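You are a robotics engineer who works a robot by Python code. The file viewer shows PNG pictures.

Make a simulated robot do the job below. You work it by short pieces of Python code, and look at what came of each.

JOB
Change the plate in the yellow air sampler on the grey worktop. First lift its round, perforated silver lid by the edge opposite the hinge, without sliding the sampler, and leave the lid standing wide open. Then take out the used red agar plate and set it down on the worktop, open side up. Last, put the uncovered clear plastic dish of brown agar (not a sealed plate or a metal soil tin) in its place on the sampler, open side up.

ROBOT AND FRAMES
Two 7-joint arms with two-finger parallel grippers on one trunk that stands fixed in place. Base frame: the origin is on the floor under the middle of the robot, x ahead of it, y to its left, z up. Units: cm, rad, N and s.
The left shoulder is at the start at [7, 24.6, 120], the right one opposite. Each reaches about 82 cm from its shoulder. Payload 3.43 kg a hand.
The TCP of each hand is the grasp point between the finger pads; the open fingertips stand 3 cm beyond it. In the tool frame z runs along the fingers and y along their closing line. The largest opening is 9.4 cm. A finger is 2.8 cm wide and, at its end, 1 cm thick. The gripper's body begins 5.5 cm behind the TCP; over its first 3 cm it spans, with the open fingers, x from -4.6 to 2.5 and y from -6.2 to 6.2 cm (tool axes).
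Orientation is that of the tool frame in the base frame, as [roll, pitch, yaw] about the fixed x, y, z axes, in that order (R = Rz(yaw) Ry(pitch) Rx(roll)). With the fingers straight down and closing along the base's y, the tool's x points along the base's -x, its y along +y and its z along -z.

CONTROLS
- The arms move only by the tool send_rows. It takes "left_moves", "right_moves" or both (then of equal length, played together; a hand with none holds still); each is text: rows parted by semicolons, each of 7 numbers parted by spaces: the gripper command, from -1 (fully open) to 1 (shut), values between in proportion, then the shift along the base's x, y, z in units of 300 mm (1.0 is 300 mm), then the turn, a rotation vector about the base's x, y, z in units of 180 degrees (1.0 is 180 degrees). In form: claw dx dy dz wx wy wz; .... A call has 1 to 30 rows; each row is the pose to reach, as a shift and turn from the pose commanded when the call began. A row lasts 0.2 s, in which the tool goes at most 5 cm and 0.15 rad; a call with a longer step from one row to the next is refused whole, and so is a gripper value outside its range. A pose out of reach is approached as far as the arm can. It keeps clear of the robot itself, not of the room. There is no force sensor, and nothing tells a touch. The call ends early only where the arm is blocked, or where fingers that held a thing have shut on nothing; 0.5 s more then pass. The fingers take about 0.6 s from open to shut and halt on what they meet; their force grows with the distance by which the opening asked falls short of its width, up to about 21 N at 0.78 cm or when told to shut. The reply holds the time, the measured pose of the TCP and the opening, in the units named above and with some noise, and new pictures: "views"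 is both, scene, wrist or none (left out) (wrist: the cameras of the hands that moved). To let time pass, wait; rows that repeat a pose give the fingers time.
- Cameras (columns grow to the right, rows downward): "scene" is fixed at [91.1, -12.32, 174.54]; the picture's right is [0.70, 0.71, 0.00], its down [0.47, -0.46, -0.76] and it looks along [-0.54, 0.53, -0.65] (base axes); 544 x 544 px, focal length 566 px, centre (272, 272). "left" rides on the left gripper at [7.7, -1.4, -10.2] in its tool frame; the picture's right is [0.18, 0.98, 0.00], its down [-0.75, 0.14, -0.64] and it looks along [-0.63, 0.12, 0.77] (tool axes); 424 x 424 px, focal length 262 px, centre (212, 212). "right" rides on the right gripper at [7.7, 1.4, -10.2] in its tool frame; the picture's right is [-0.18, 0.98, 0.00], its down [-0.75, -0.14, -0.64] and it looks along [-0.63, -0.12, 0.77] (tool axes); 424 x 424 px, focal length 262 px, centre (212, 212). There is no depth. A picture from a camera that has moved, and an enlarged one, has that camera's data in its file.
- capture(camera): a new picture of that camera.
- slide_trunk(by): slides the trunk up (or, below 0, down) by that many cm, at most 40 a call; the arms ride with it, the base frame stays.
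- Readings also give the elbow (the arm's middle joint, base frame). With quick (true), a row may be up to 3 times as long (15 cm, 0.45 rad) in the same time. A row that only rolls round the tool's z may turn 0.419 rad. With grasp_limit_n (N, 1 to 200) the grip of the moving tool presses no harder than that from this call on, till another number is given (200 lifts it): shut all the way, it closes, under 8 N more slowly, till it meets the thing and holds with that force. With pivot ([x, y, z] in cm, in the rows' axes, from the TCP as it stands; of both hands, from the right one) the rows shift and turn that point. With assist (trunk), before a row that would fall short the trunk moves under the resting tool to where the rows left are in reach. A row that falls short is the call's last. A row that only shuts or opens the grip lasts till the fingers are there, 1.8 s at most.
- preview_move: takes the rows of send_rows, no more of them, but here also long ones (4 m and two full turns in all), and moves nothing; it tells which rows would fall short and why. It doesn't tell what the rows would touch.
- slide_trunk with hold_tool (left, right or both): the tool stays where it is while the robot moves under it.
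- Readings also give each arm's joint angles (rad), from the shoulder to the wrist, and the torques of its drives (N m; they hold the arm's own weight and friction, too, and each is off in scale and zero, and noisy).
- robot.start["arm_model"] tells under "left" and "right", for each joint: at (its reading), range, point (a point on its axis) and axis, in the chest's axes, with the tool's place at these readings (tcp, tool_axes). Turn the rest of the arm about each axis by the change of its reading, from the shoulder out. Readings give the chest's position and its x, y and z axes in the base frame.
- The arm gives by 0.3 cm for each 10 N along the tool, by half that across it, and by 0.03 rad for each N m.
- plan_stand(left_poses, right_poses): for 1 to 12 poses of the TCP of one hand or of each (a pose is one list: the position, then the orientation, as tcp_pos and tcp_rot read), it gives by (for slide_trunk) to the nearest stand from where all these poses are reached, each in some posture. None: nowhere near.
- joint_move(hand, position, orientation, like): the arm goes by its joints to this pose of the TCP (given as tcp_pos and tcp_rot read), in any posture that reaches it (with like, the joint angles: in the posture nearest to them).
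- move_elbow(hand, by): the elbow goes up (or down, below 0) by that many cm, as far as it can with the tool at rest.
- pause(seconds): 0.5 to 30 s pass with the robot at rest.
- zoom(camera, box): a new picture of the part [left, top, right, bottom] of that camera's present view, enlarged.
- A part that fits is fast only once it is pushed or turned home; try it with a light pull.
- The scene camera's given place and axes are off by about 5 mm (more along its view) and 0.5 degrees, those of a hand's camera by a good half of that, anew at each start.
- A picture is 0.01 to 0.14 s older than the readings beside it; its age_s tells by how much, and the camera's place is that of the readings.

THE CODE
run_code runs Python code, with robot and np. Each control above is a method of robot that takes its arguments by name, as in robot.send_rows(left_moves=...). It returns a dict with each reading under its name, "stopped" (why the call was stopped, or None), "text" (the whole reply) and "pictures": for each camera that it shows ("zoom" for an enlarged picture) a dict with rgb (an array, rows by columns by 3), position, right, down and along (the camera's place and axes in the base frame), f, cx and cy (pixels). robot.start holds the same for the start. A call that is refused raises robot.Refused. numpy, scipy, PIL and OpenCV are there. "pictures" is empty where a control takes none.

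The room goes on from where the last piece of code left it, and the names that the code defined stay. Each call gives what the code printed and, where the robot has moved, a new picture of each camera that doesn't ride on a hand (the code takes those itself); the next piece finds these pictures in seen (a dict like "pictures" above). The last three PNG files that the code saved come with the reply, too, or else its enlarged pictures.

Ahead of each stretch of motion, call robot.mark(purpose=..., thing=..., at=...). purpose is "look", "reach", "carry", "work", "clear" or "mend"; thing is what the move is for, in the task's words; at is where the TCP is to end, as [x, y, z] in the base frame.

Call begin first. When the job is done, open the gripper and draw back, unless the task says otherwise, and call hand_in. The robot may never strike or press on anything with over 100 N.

Request:
begin()

```text
The code runs in /workdir/runs/start0.
time_s: 0.0
left_tcp_pos: [33.4, 48.36, 129.45]
left_tcp_rot: [3.142, 0.001, 3.14]
left_gripper_width: 9.4
left_joint angles: [2.96, -0.211, -0.967, 1.714, 0.838, -1.812, -0.408]
left_joint torques: [10.71, -5.89, -2.84, -6.53, 0.0, -0.11, -0.06]
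left_elbow: [14.02, 20.84, 148.39]
right_tcp_pos: [48.01, 0.01, 135.69]
right_tcp_rot: [-3.14, 0.0, -3.141]
right_gripper_width: 9.41
right_joint angles: [2.637, -0.115, 0.777, 0.874, 0.548, -2.279, 1.504]
right_joint torques: [12.68, 4.4, 2.31, -6.42, -0.2, -0.17, 0.0]
right_elbow: [22.72, -19.13, 143.98]
trunk travel left (down, up): [-78.0, 6.0]
chest position: [-0.01, 0.11, 120.19]
chest axes: [[1.0, -0.0002, -0.0001], [0.0002, 1.0, -0.0001], [0.0001, 0.0001, 1.0]]
at 0 s; pictures: scene
```

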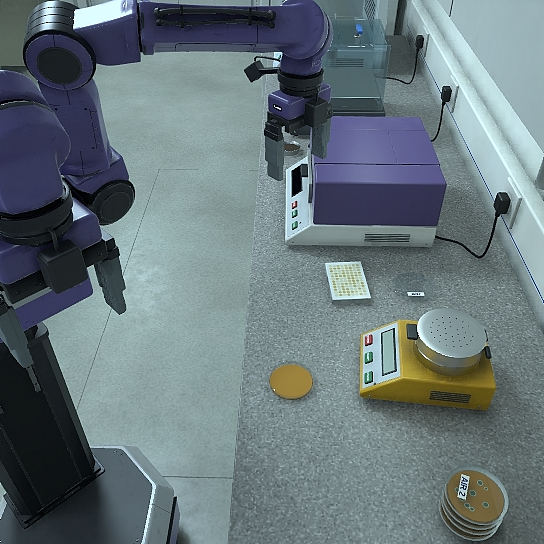

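```python
from PIL import Image
print({k:v for k,v in robot.start.items() if k not in ('pictures',)})
print(robot.start['pictures'].keys())
def sv(p,name,scale=1):
    im=Image.fromarray(p['rgb'])
    if scale!=1: im=im.resize((im.width*scale,im.height*scale),Image.LANCZOS)
    im.save(name)
def info(p): print({k:(v if k!='rgb' else v.shape) for k,v in p.items()})
S0=robot.start['pictures']['scene']; info(S0)
z=robot.zoom(camera='scene',box=[350,280,510,440]);print(z.keys()); Z1=z['pictures']['zoom']; info(Z1); sv(Z1,'z1.png')
l=robot.capture(camera='left')['pictures']['left']; info(l); sv(l,'l.png',2)
r=robot.capture(camera='right')['pictures']['right']; info(r); sv(r,'r.png',2)
L0=l;R0=r
```

```text
{'stopped': None, 'text': 'time_s: 0.0\nleft_tcp_pos: [33.4, 48.36, 129.45]\nleft_tcp_rot: [3.142, 0.001, 3.14]\nleft_gripper_width: 9.4\nleft_joint angles: [2.96, -0.211, -0.967, 1.714, 0.838, -1.812, -0.408]\nleft_joint torques: [10.71, -5.89, -2.84, -6.53, 0.0, -0.11, -0.06]\nleft_elbow: [14.02, 20.84, 148.39]\nright_tcp_pos: [48.01, 0.01, 135.69]\nright_tcp_rot: [-3.14, 0.0, -3.141]\nright_gripper_width: 9.41\nright_joint angles: [2.637, -0.115, 0.777, 0.874, 0.548, -2.279, 1.504]\nright_joint torques: [12.68, 4.4, 2.31, -6.42, -0.2, -0.17, 0.0]\nright_elbow: [22.72, -19.13, 143.98]\ntrunk travel left (down, up): [-78.0, 6.0]\nchest position: [-0.01, 0.11, 120.19]\nchest axes: [[1.0, -0.0002, -0.0001], [0.0002, 1.0, -0.0001], [0.0001, 0.0001, 1.0]]', 'time_s': 0.0, 'left_tcp_pos': [33.4, 48.36, 129.45], 'left_tcp_rot': [3.142, 0.001, 3.14], 'left_gripper_width': 9.4, 'left_joint angles': [2.96, -0.211, -0.967, 1.714, 0.838, -1.812, -0.408], 'left_joint torques': [10.71, -5.89, -2.84, -6.53, 0.0, -0.11, -0.06], 'left_elbow': [14.02, 20.84, 148.39], 'right_tcp_pos': [48.01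, 0.01, 135.69], 'right_tcp_rot': [-3.14, 0.0, -3.141], 'right_gripper_width': 9.41, 'right_joint angles': [2.637, -0.115, 0.777, 0.874, 0.548, -2.279, 1.504], 'right_joint torques': [12.68, 4.4, 2.31, -6.42, -0.2, -0.17, 0.0], 'right_elbow': [22.72, -19.13, 143.98], 'trunk travel left (down, up)': [-78.0, 6.0], 'chest position': [-0.01, 0.11, 120.19], 'chest axes': [[1.0, -0.0002, -0.0001], [0.0002, 1.0, -0.0001], [0.0001, 0.0001, 1.0]], 'arm_model': {'left': {'at': [2.96008, -0.21136, -0.96709, 1.71444, 0.83793, -1.81183, -0.40928], 'range': [[-1.15192, 2.96706], [-0.40143, 2.56563], [-2.56563, 2.56563], [0.03491, 2.51327], [-2.86234, 2.86234], [-2.86234, 2.86234], [-3.00197, 3.00197]], 'point': [[6.99, 17.69, 0.01], [6.99, 24.61, 0.01], [8.52, 22.79, 8.36], [13.84, 20.92, 28.05], [20.59, 29.49, 30.15], [33.28, 48.29, 28.54], [33.29, 48.3, 23.04]], 'axis': [[0.0, -1.0, -0.0001], [-0.9836, 0.0, 0.1804], [-0.1764, 0.21, -0.9617], [-0.7882, 0.5551, 0.2658], [-0.5583, -0.8266, 0.0707], [0.3441, -0.7947, 0.5001], [-0.0004, -0.0002, 1.0]], 'slides': [False, False, False, False, False, False, False], 'tcp': [33.29, 48.3, 9.54], 'tool_axes': [[-1.0, 0.0004, -0.0004], [0.0004, 1.0, 0.0002], [0.0004, 0.0002, -1.0]]}, 'right': {'at': [2.63649, -0.11467, 0.77667, 0.87493, 0.54803, -2.27957, 1.50395], 'range': [[-1.15192, 2.96706], [-0.40143, 2.56563], [-2.56563, 2.56563], [0.03491, 2.51327], [-2.86234, 2.86234], [-2.86234, 2.86234], [-3.00197, 3.00197]], 'point': [[6.99, -17.72, 0.01], [6.99, -24.64, 0.0], [11.16, -23.65, 7.56], [22.64, -19.27, 23.95], [30.73, -13.83, 29.27], [47.95, -0.01, 34.7], [47.96, 0.0, 29.2]], 'axis': [[0.0, -1.0, -0.0001], [0.8752, 0.0001, -0.4838], [0.4806, 0.1143, 0.8695], [-0.6529, 0.7086, 0.2677], [0.7574, 0.6077, 0.2388], [0.8643, -0.0579, -0.4996],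 [0.0007, 0.0005, -1.0]], 'slides': [False, False, False, False, False, False, False], 'tcp': [47.97, 0.0, 15.7], 'tool_axes': [[-1.0, 0.0004, -0.0007], [0.0004, 1.0, 0.0005], [0.0007, 0.0005, -1.0]]}}}
dict_keys(['scene', 'right', 'left'])
{'position': array([ 91.1 , -12.32, 174.54]), 'right': array([0.6999, 0.7143, 0.    ]), 'down': array([ 0.4651, -0.4557, -0.759 ]), 'along': array([-0.5421,  0.5312, -0.6511]), 'f': 566.2, 'cx': 272.0, 'cy': 272.0, 'age_s': 0.107, 'rgb': (544, 544, 3)}
dict_keys(['stopped', 'text', '3.40 times; it has an f, cx and cy of its own', 'pictures'])
{'position': array([ 91.1 , -12.32, 174.54]), 'right': array([0.6999, 0.7143, 0.    ]), 'down': array([ 0.4651, -0.4557, -0.759 ]), 'along': array([-0.5421,  0.5312, -0.6511]), 'f': 1925.0, 'cx': -265.2, 'cy': -27.2, 'age_s': 0.107, 'rgb': (544, 544, 3)}
{'position': array([ 25.5 ,  46.89, 139.74]), 'right': array([-0.1829,  0.9831,  0.    ]), 'down': array([0.7536, 0.1401, 0.6422]), 'along': array([ 0.6313,  0.1175, -0.7666]), 'f': 261.5, 'cx': 212.0, 'cy': 212.0, 'age_s': 0.108, 'rgb': (424, 424, 3)}
{'position': array([ 40.37,   1.44, 145.97]), 'right': array([0.1852, 0.9827, 0.002 ]), 'down': array([ 0.7534, -0.1433,  0.6417]), 'along': array([ 0.6309, -0.1173, -0.7669]), 'f': 261.5, 'cx': 212.0, 'cy': 212.0, 'age_s': 0.08, 'rgb': (424, 424, 3)}
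at 0 s; pictures: z1.png, l.png, r.png
```

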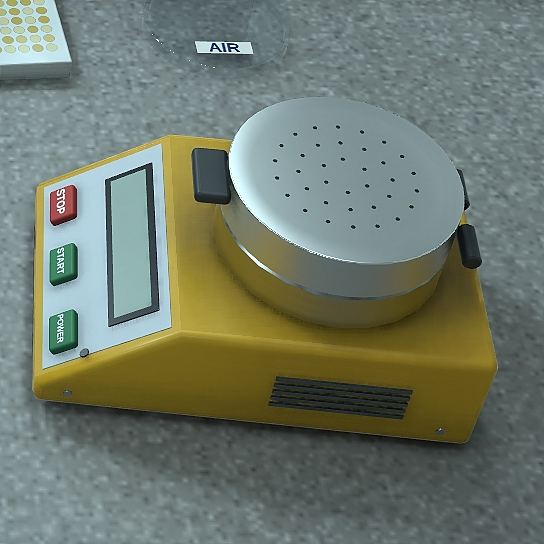

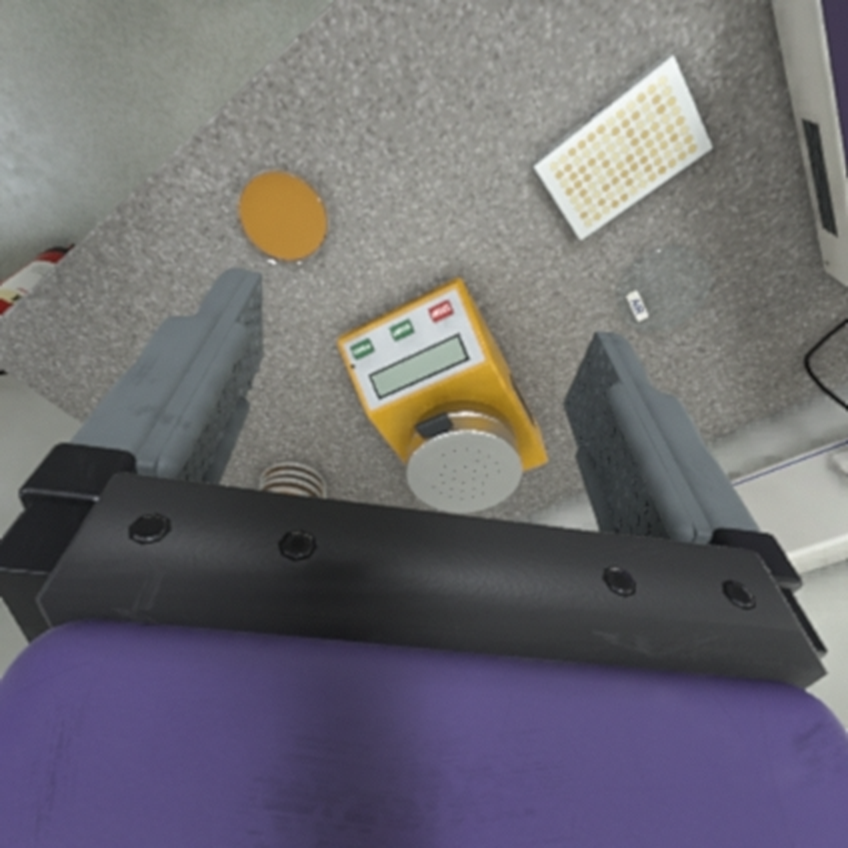

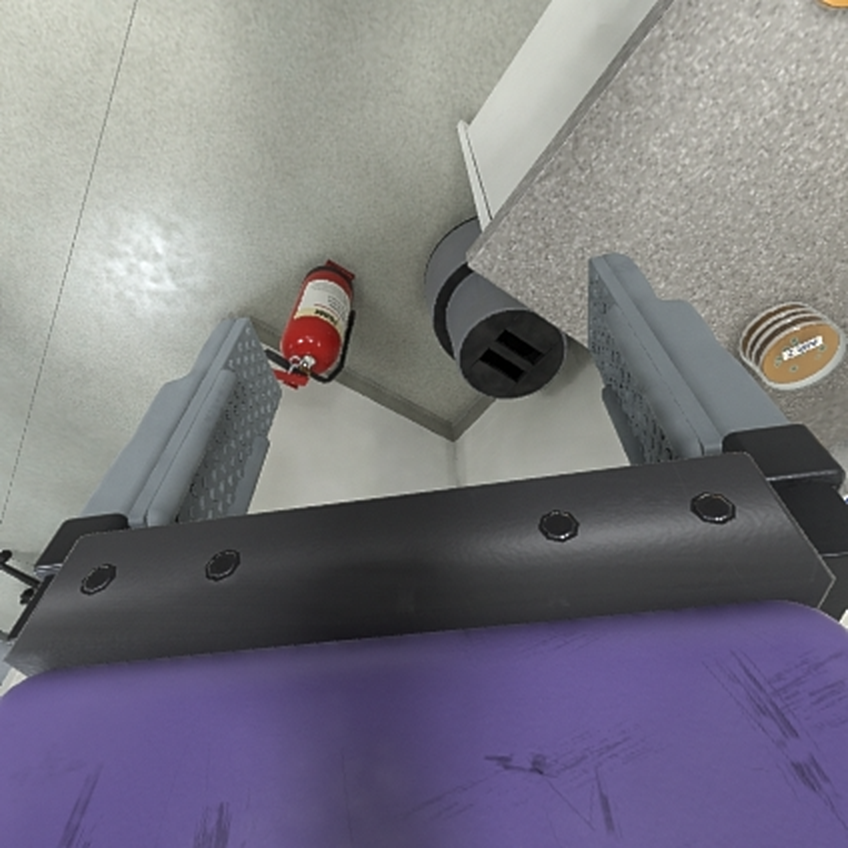

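```python
def zoom(cam,box,name=None,scale=2):
    p=robot.zoom(camera=cam,box=box)['pictures']['zoom']
    if name: sv(p,name,scale)
    return p
def ray(p,u,v):
    d=p['along']+p['right']*(u-p['cx'])/p['f']+p['down']*(v-p['cy'])/p['f']
    return np.array(p['position'],float),d/np.linalg.norm(d)
def tri(*obs):
    A=np.zeros((3,3));b=np.zeros(3);rs=[]
    for p,u,v in obs:
        o,d=ray(p,u,v);M=np.eye(3)-np.outer(d,d);A+=M;b+=M@o;rs.append((o,M))
    X=np.linalg.solve(A,b)
    return X.round(2),[round(float(np.linalg.norm(M@(X-o))),2) for o,M in rs]
def onz(p,u,v,z):
    o,d=ray(p,u,v);return o+d*(z-o[2])/d[2]
def proj(p,X):
    d=np.asarray(X,float)-p['position'];zz=d@p['along']
    return np.stack([p['cx']+p['f']*(d@p['right'])/zz,p['cy']+p['f']*(d@p['down'])/zz],-1)
ZL1=zoom('left',[160,130,290,260],'zl1.png'); info(ZL1)
sv(Z1,'z1.png',2)
Z2=zoom('scene',[245,335,335,425],'z2.png')
```

```text
{'position': array([ 25.5 ,  46.89, 139.74]), 'right': array([-0.1829,  0.9831,  0.    ]), 'down': array([0.7536, 0.1401, 0.6422]), 'along': array([ 0.6313,  0.1175, -0.7666]), 'f': 852.8, 'cx': 169.6, 'cy': 267.4, 'age_s': 0.108, 'rgb': (424, 424, 3)}
at 0 s; pictures: zl1.png, z1.png, z2.png
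```

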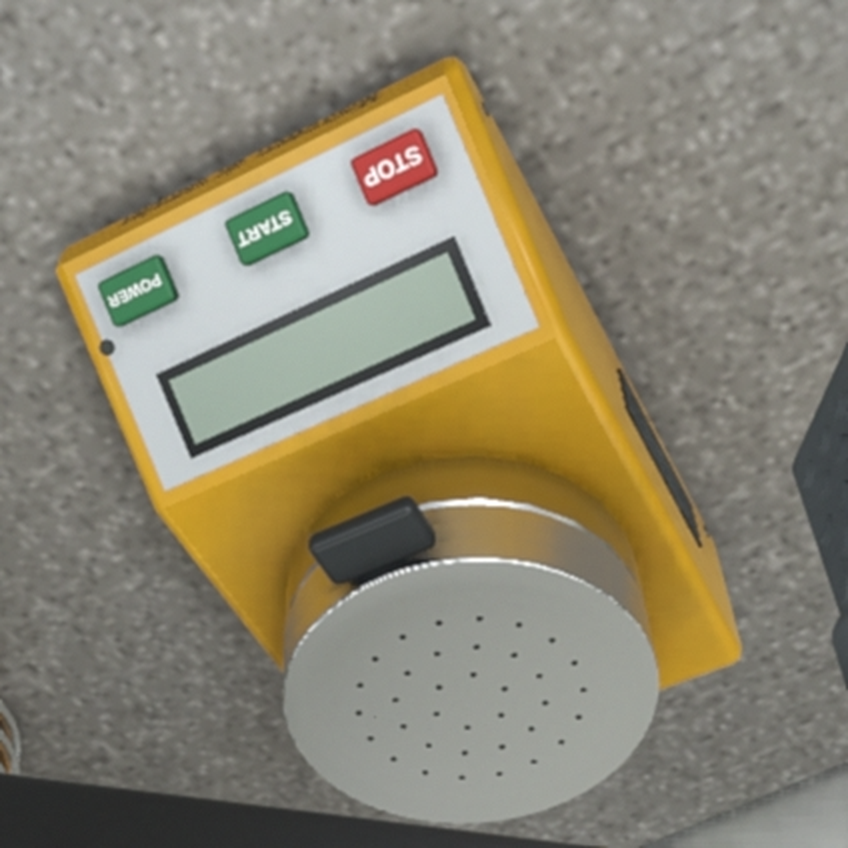

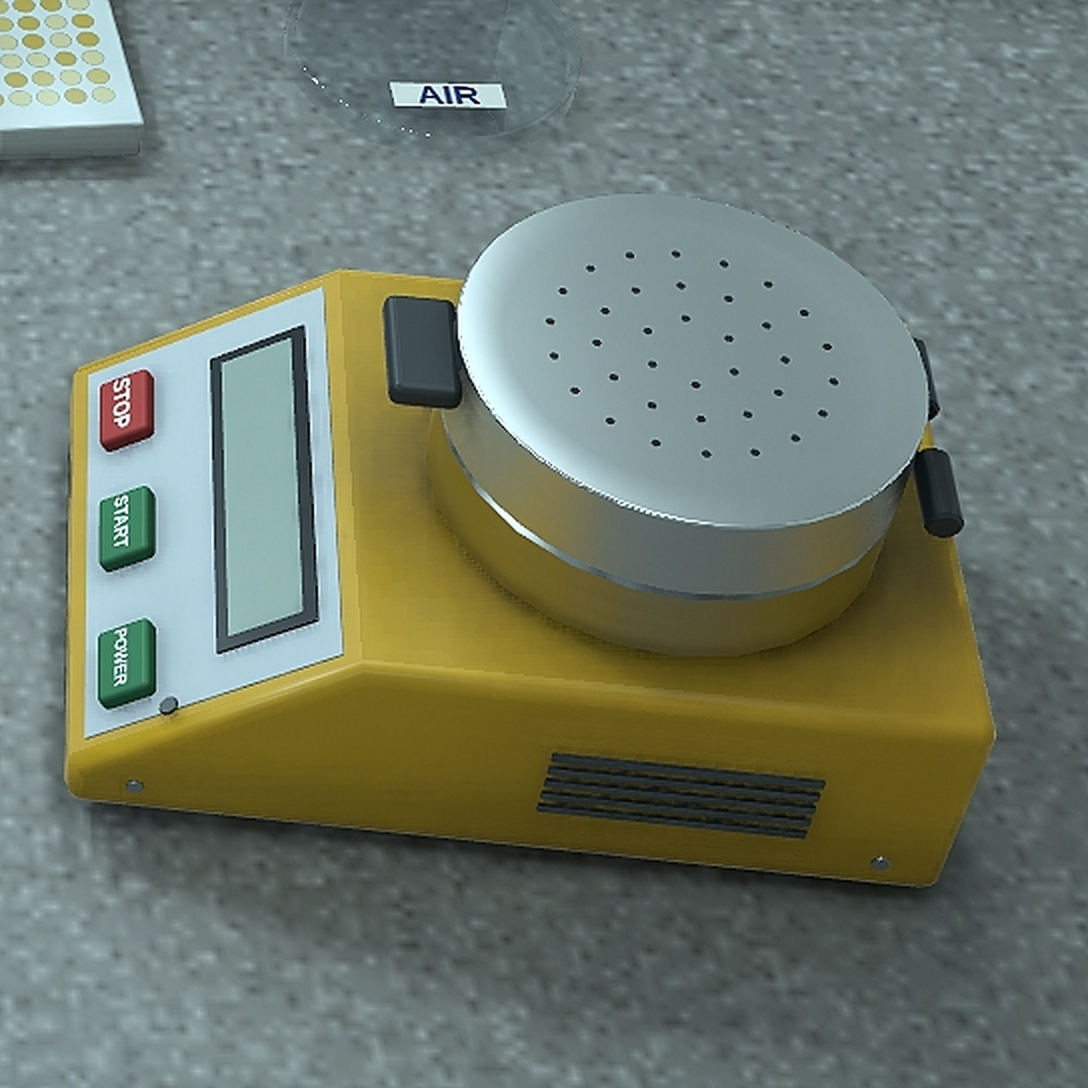

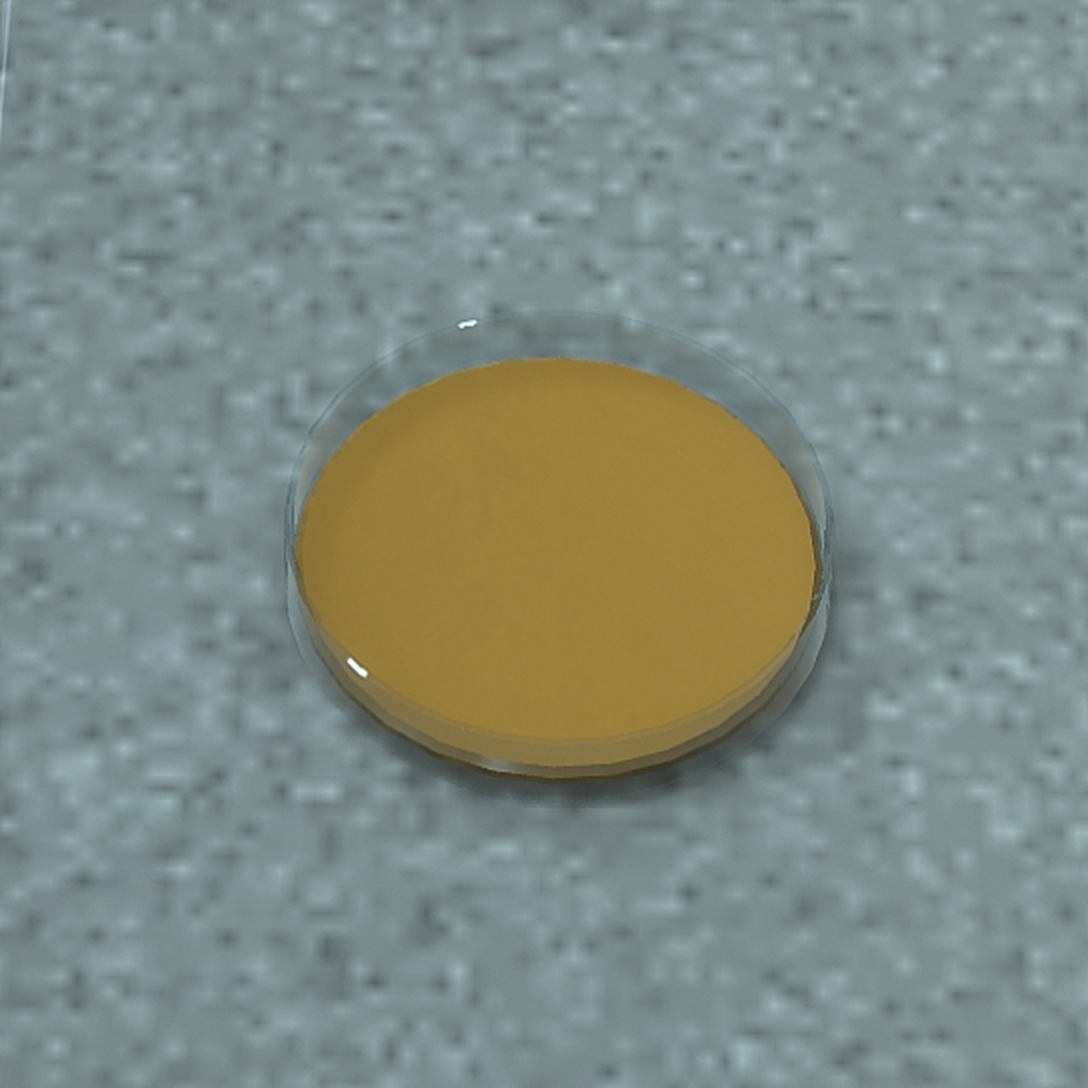

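```python
def T(a,b,pa=None,pb=None):
    pa=pa or Z1; pb=pb or ZL1
    return tri((pa,a[0]/2,a[1]/2),(pb,b[0]/2,b[1]/2))
pts={
'led':((168,704),(107,348)),
'panel_front_power':((85,738),(76,275)),
'panel_front_stop':((89,375),(444,95)),
'panel_back_stop':((324,289),(538,326)),
'panel_back_power':((343,654),(167,491)),
'disp1':((217,654),(157,375)),
'disp2':((211,358),(455,237)),
'disp3':((304,325),(491,324)),
'disp4':((319,620),(192,458)),
'lidc':((691,351),(470,701)),
'tab_f_power':((392,392),(311,545)),
'tab_f_stop':((387,299),(412,503)),
}
for k,(a,b) in pts.items(): print(k,T(a,b))
ZL2=zoom('left',[105,72,177,144],'zl2.png')
Z3=zoom('scene',[398,295,498,395],'z3.png')
ZL3=zoom('left',[195,192,267,264],'zl3.png')
```

```text
led (array([57.94, 45.45, 92.91]), [0.44, 0.44])
panel_front_power (array([56.39, 44.13, 91.26]), [0.46, 0.46])
panel_front_stop (array([48.08, 54.71, 91.05]), [0.5, 0.5])
panel_back_stop (array([52.99, 58.57, 95.42]), [0.47, 0.47])
panel_back_power (array([61.28, 48.02, 95.69]), [0.39, 0.39])
disp1 (array([58.15, 47.18, 93.67]), [0.42, 0.42])
disp2 (array([51.44, 55.68, 93.57]), [0.47, 0.47])
disp3 (array([53.33, 57.18, 95.21]), [0.48, 0.48])
disp4 (array([60.04, 48.7 , 95.38]), [0.43, 0.43])
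lidc (array([ 63.79,  58.57, 101.05]), [0.36, 0.36])
tab_f_power (array([ 58.83,  52.47, 100.32]), [0.37, 0.37])
tab_f_stop (array([ 56.73,  55.18, 100.25]), [0.4, 0.4])
at 0 s; pictures: zl2.png, z3.png, zl3.png
```

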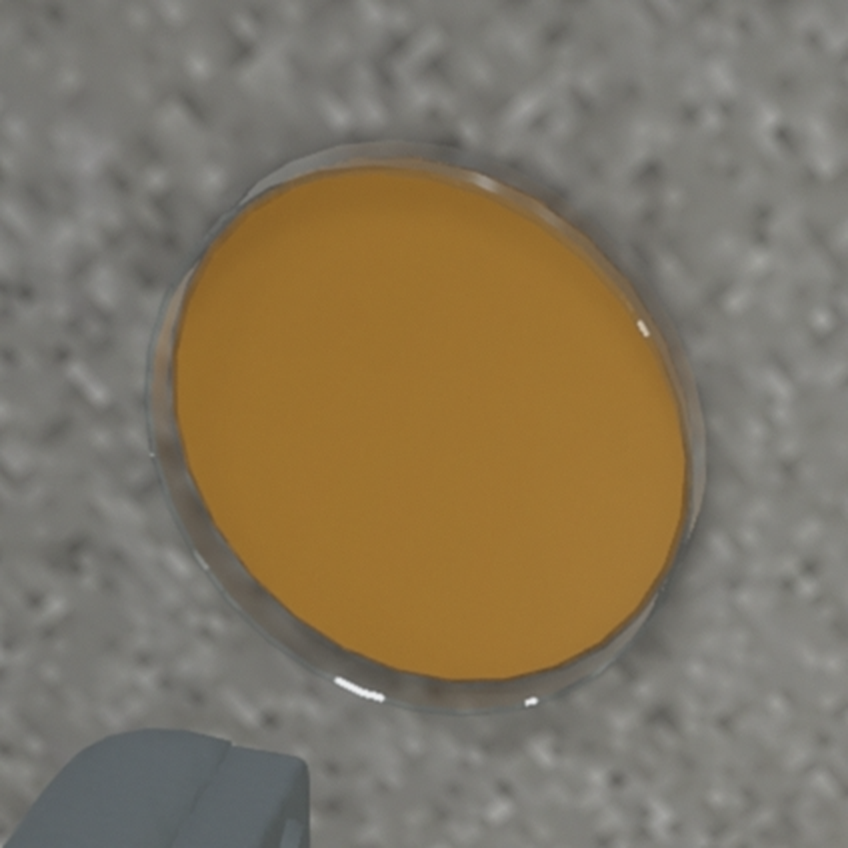

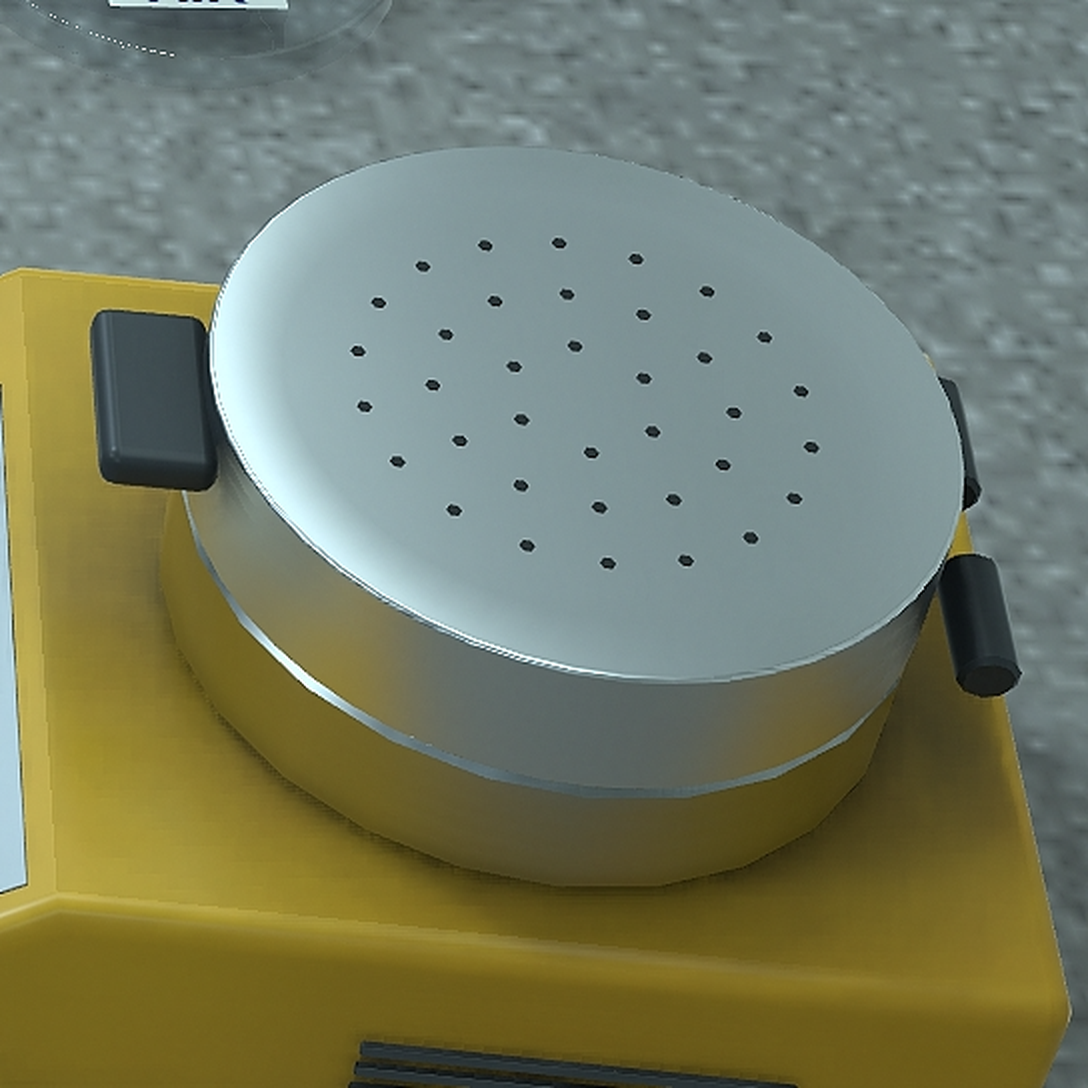

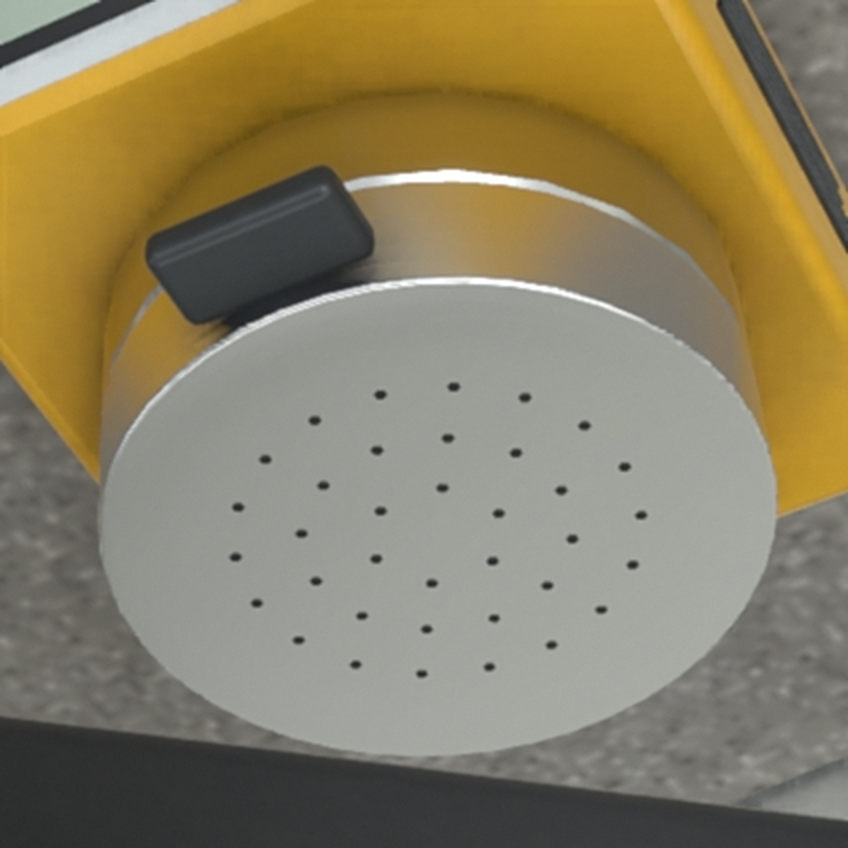

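```python
ZG1=zoom('scene',[225,50,365,190],'zg1.png')
ZG2=zoom('scene',[0,210,190,400],'zg2.png')
ZH=zoom('scene',[465,325,510,370],'zh.png')
```

```text
at 0 s; pictures: zg1.png, zg2.png, zh.png
```

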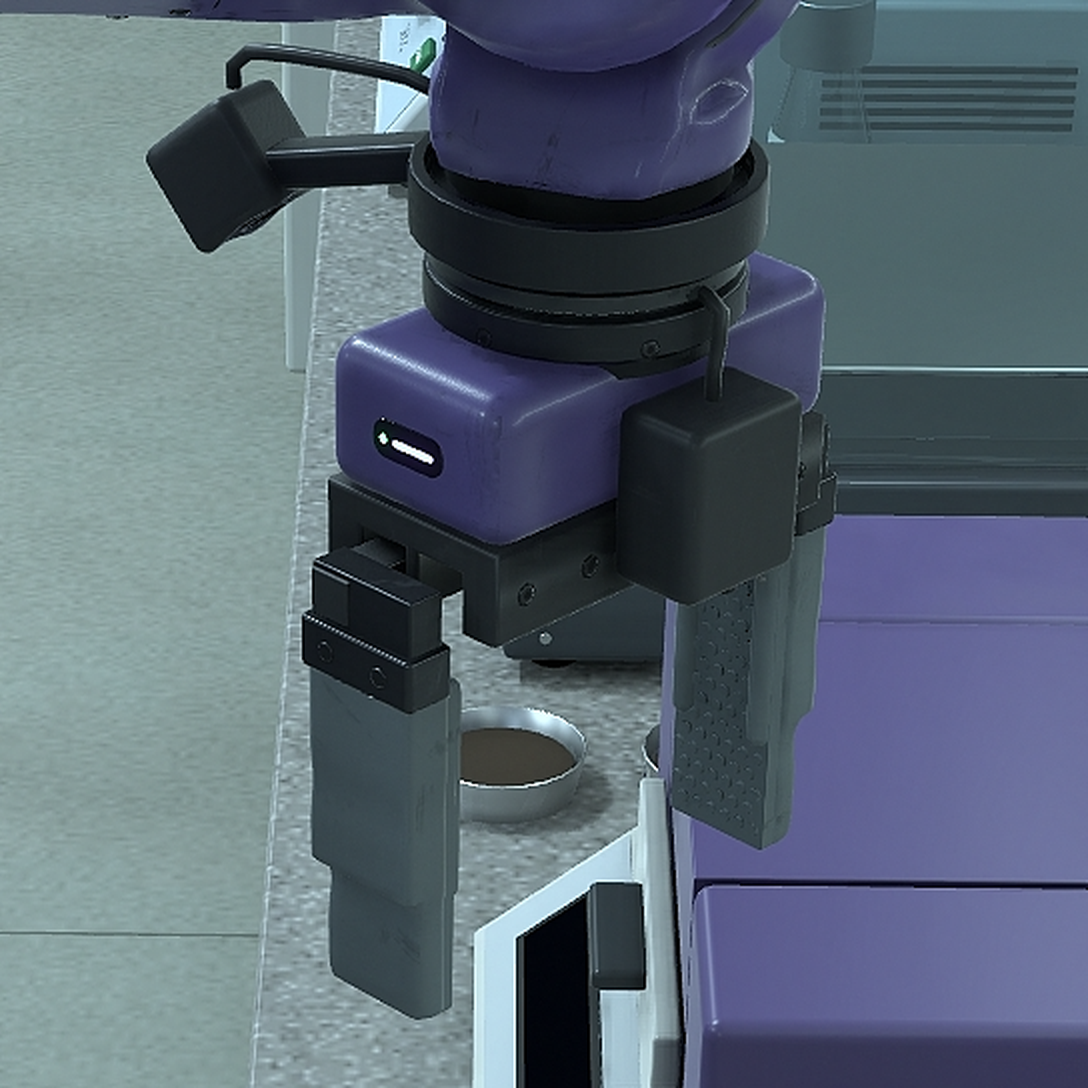

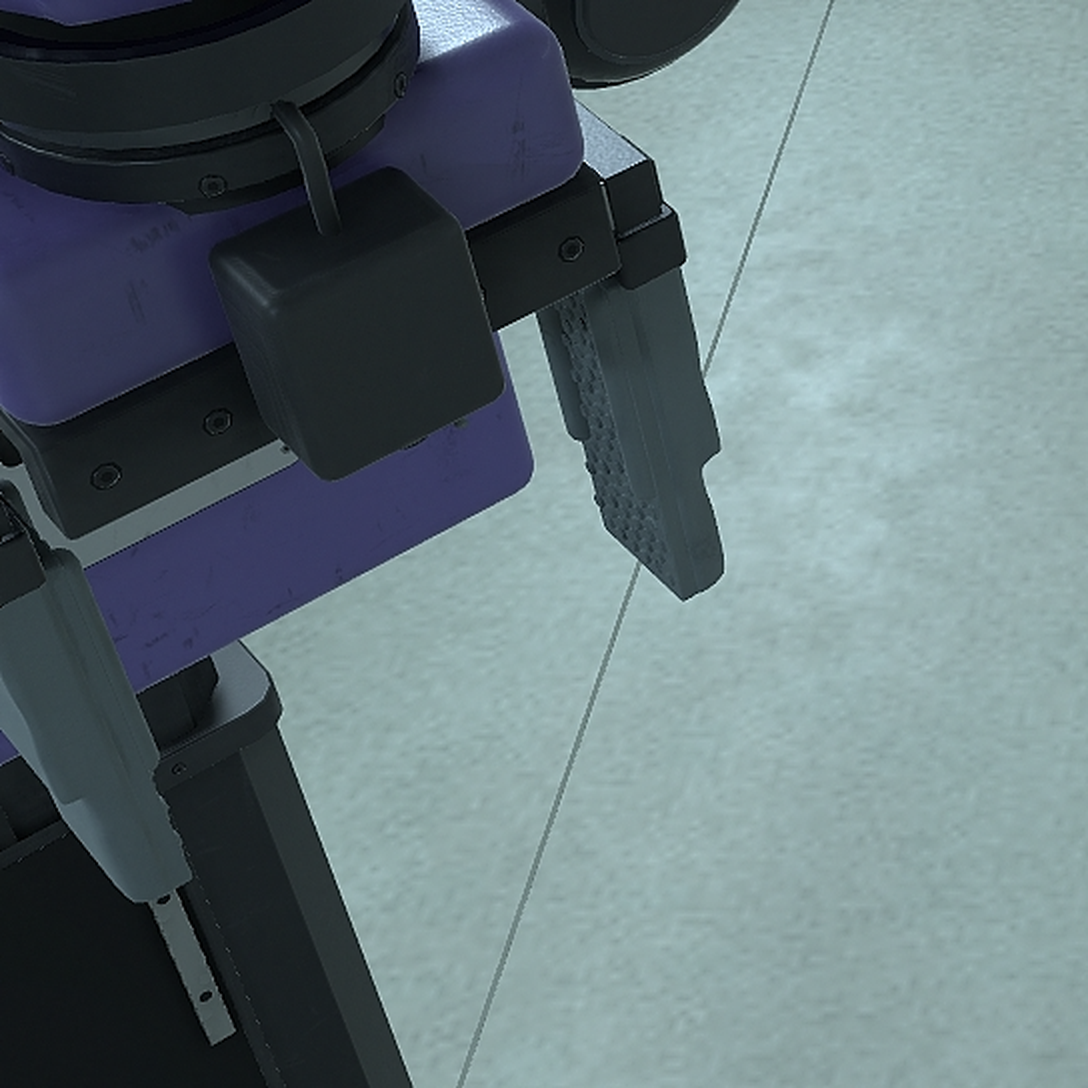

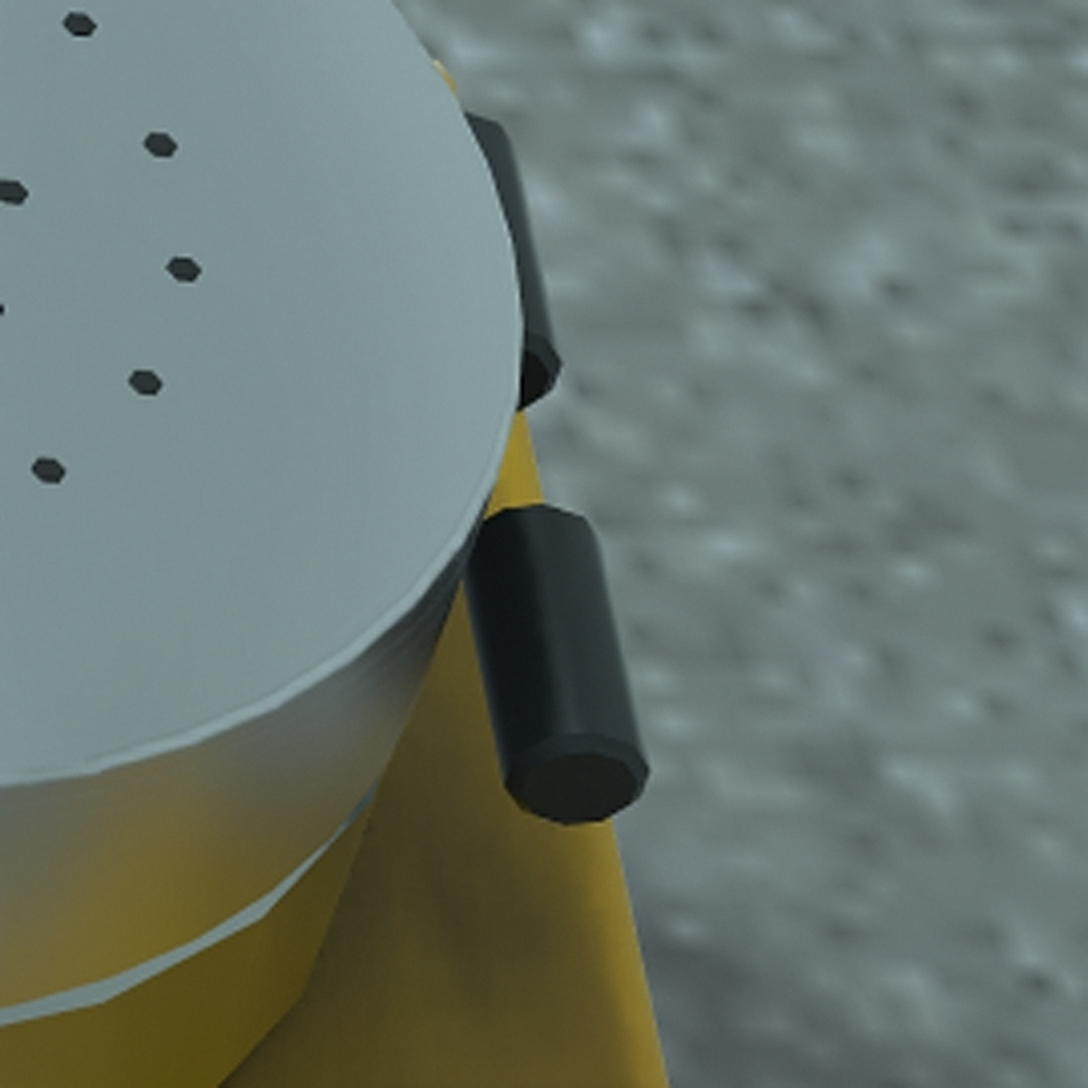

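```python
from scipy.spatial.transform import Rotation as Ro
import cv2
def Rm(rpy): return Ro.from_euler('xyz',rpy).as_matrix()
st=robot.start
def over(p,name,pts=[],lines=[],scale=2):
    im=np.array(Image.fromarray(p['rgb']).resize((p['rgb'].shape[1]*scale,p['rgb'].shape[0]*scale),Image.LANCZOS))
    cols=[(255,0,0),(0,255,0),(0,80,255),(255,0,255),(0,255,255)]
    for X in pts:
        u=proj(p,X)*scale-0.5; cv2.circle(im,tuple((u*16).round().astype(int)),40,(255,0,0),1,cv2.LINE_AA,4)
    for i,Ls in enumerate(lines):
        u=proj(p,np.array(Ls))*scale-0.5; cv2.polylines(im,[(u*16).round().astype(np.int32)],False,cols[i%5],1,cv2.LINE_AA,4)
    Image.fromarray(im).save(name)
PL0=np.array(st['left_tcp_pos']);RL0=Rm(st['left_tcp_rot'])
PR0=np.array(st['right_tcp_pos']);RR0=Rm(st['right_tcp_rot'])
tips=[np.array([sx*1.25,sy*4.7,3.0]) for sx in(1,-1) for sy in (1,-1)]
ZF1=zoom('left',[80,120,160,200]);ZF2=zoom('left',[265,150,345,230])
over(ZF1,'a.png',[PL0+RL0@t for t in tips]);over(ZF2,'b.png',[PL0+RL0@t for t in tips]);over(ZG1,'c.png',[PL0+RL0@t for t in tips])
print(RL0.T@(L0['position']-PL0),RL0.T@L0['right'],RL0.T@L0['down'],RL0.T@L0['along'])
print(RR0.T@(R0['position']-PR0),RR0.T@R0['right'],RR0.T@R0['down'],RR0.T@R0['along'])
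```

```text
[  7.88735483  -1.48677478 -10.29728772] [ 1.84465413e-01  9.82807300e-01 -5.84808538e-04] [-0.75401774  0.14103874 -0.64150381] [-0.63034515  0.11881781  0.76718239]
[  7.63915116   1.41815333 -10.28227167] [-0.18578237  0.98258564 -0.00356492] [-0.75331494 -0.1447683  -0.64147025] [-0.63083037 -0.11645233  0.76708644]
at 0 s; pictures: a.png, b.png, c.png
```

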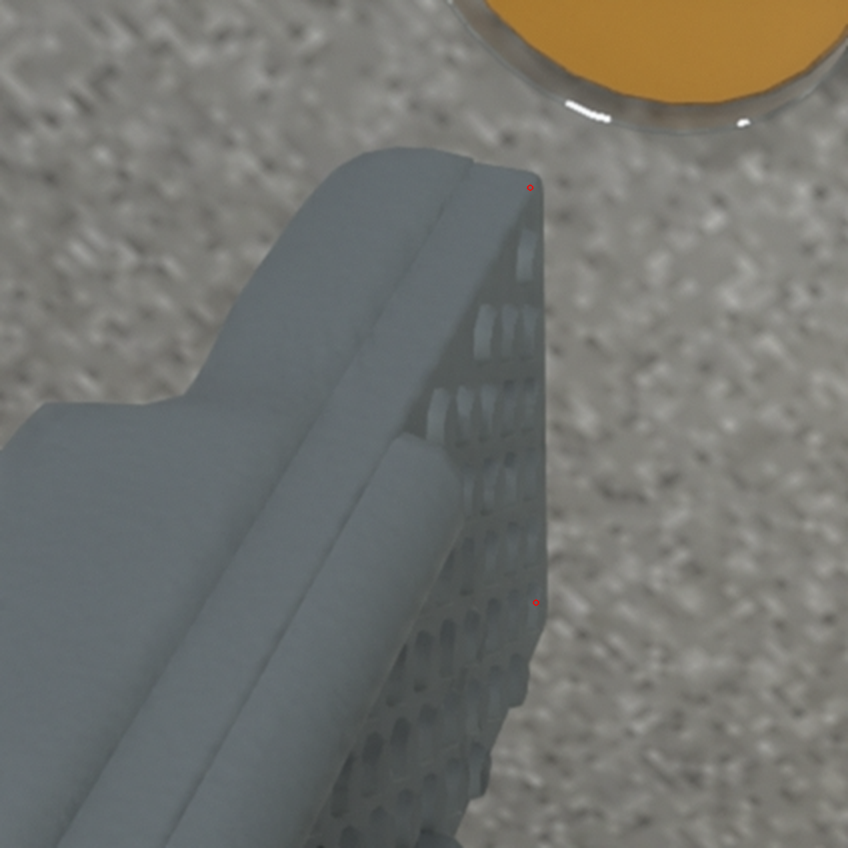

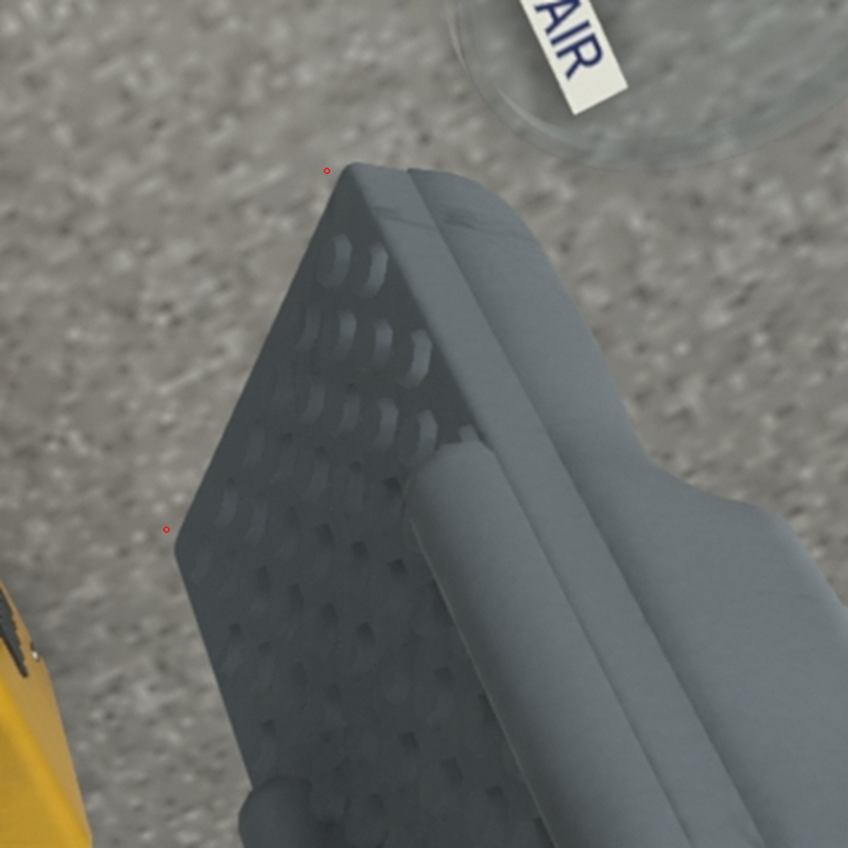

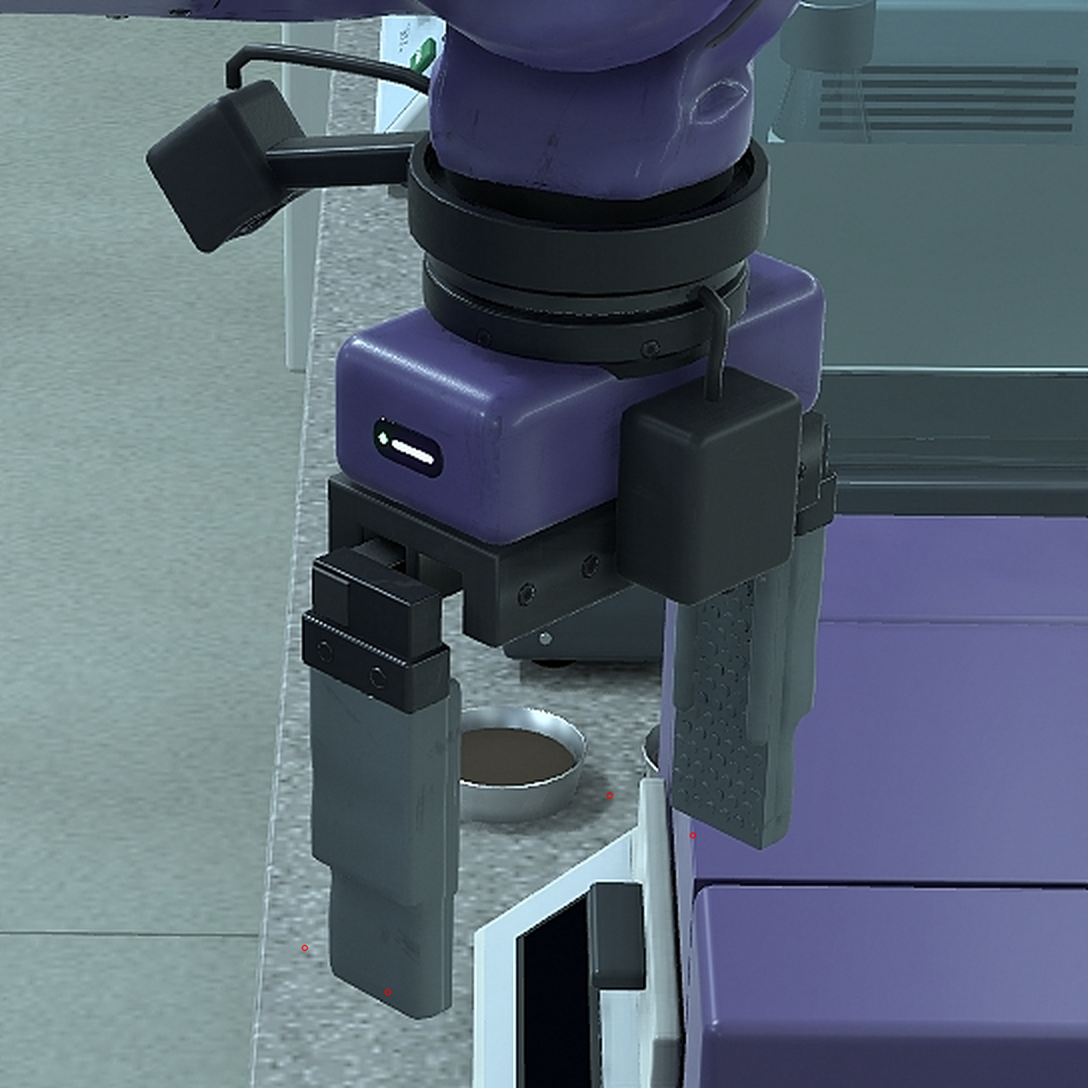

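```python
from scipy.optimize import least_squares
def Cm(p): 
    M=np.stack([p['right'],p['down'],p['along']],1);U,_,Vt=np.linalg.svd(M);return U@Vt
def nrm(p,u,v,s=2): return np.array([(u/s-p['cx'])/p['f'],(v/s-p['cy'])/p['f']])
def corr(p,d):
    q=dict(p);C=Cm(p);q['position']=np.array(p['position'])+C@d[:3];C=C@Ro.from_rotvec(d[3:6]).as_matrix()
    q['right'],q['down'],q['along']=C.T;return q
# nominal mount
mp=np.array([7.7,-1.44,-10.2]);al=np.array([-0.6305,0.1178,0.7672]);al/=np.linalg.norm(al)
ri=np.cross(al,[0,0,1]);ri/=np.linalg.norm(ri);dn=np.cross(al,ri);print(ri,dn)
ML={'position':mp,'right':ri,'down':dn,'along':al}
shots={'S':('scene',S0),'L0':('left',L0)}
obs=[] # (shot,name,normalized)
for k,(a,b) in pts.items():
    if k.startswith('tab') or k=='lidc': continue
    obs+= [('S',k,nrm(Z1,*a)),('L0',k,nrm(ZL1,*b))]
hs=np.array([(575,346),(644,378),(653,431),(591,453),(521,419),(514,366)]).mean(0)+.5
hl=np.array([(442,488),(499,513),(492,561),(432,583),(376,559),(381,511)]).mean(0)+.5
obs+=[('S','lidc',nrm(Z3,*hs)),('L0','lidc',nrm(ZL3,*hl))]
obs+=[('S','agar',nrm(Z2,555,556)),('L0','agar',nrm(ZL2,432,424))]
ZM=zoom('scene',[320,230,440,350],'a.png');ZLM=zoom('left',[245,20,395,170],'b.png')
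```

```text
[ 0.18365781  0.98299024 -0.        ] [-0.75414901  0.14090207 -0.6414093 ]
at 0 s; pictures: a.png, b.png
```

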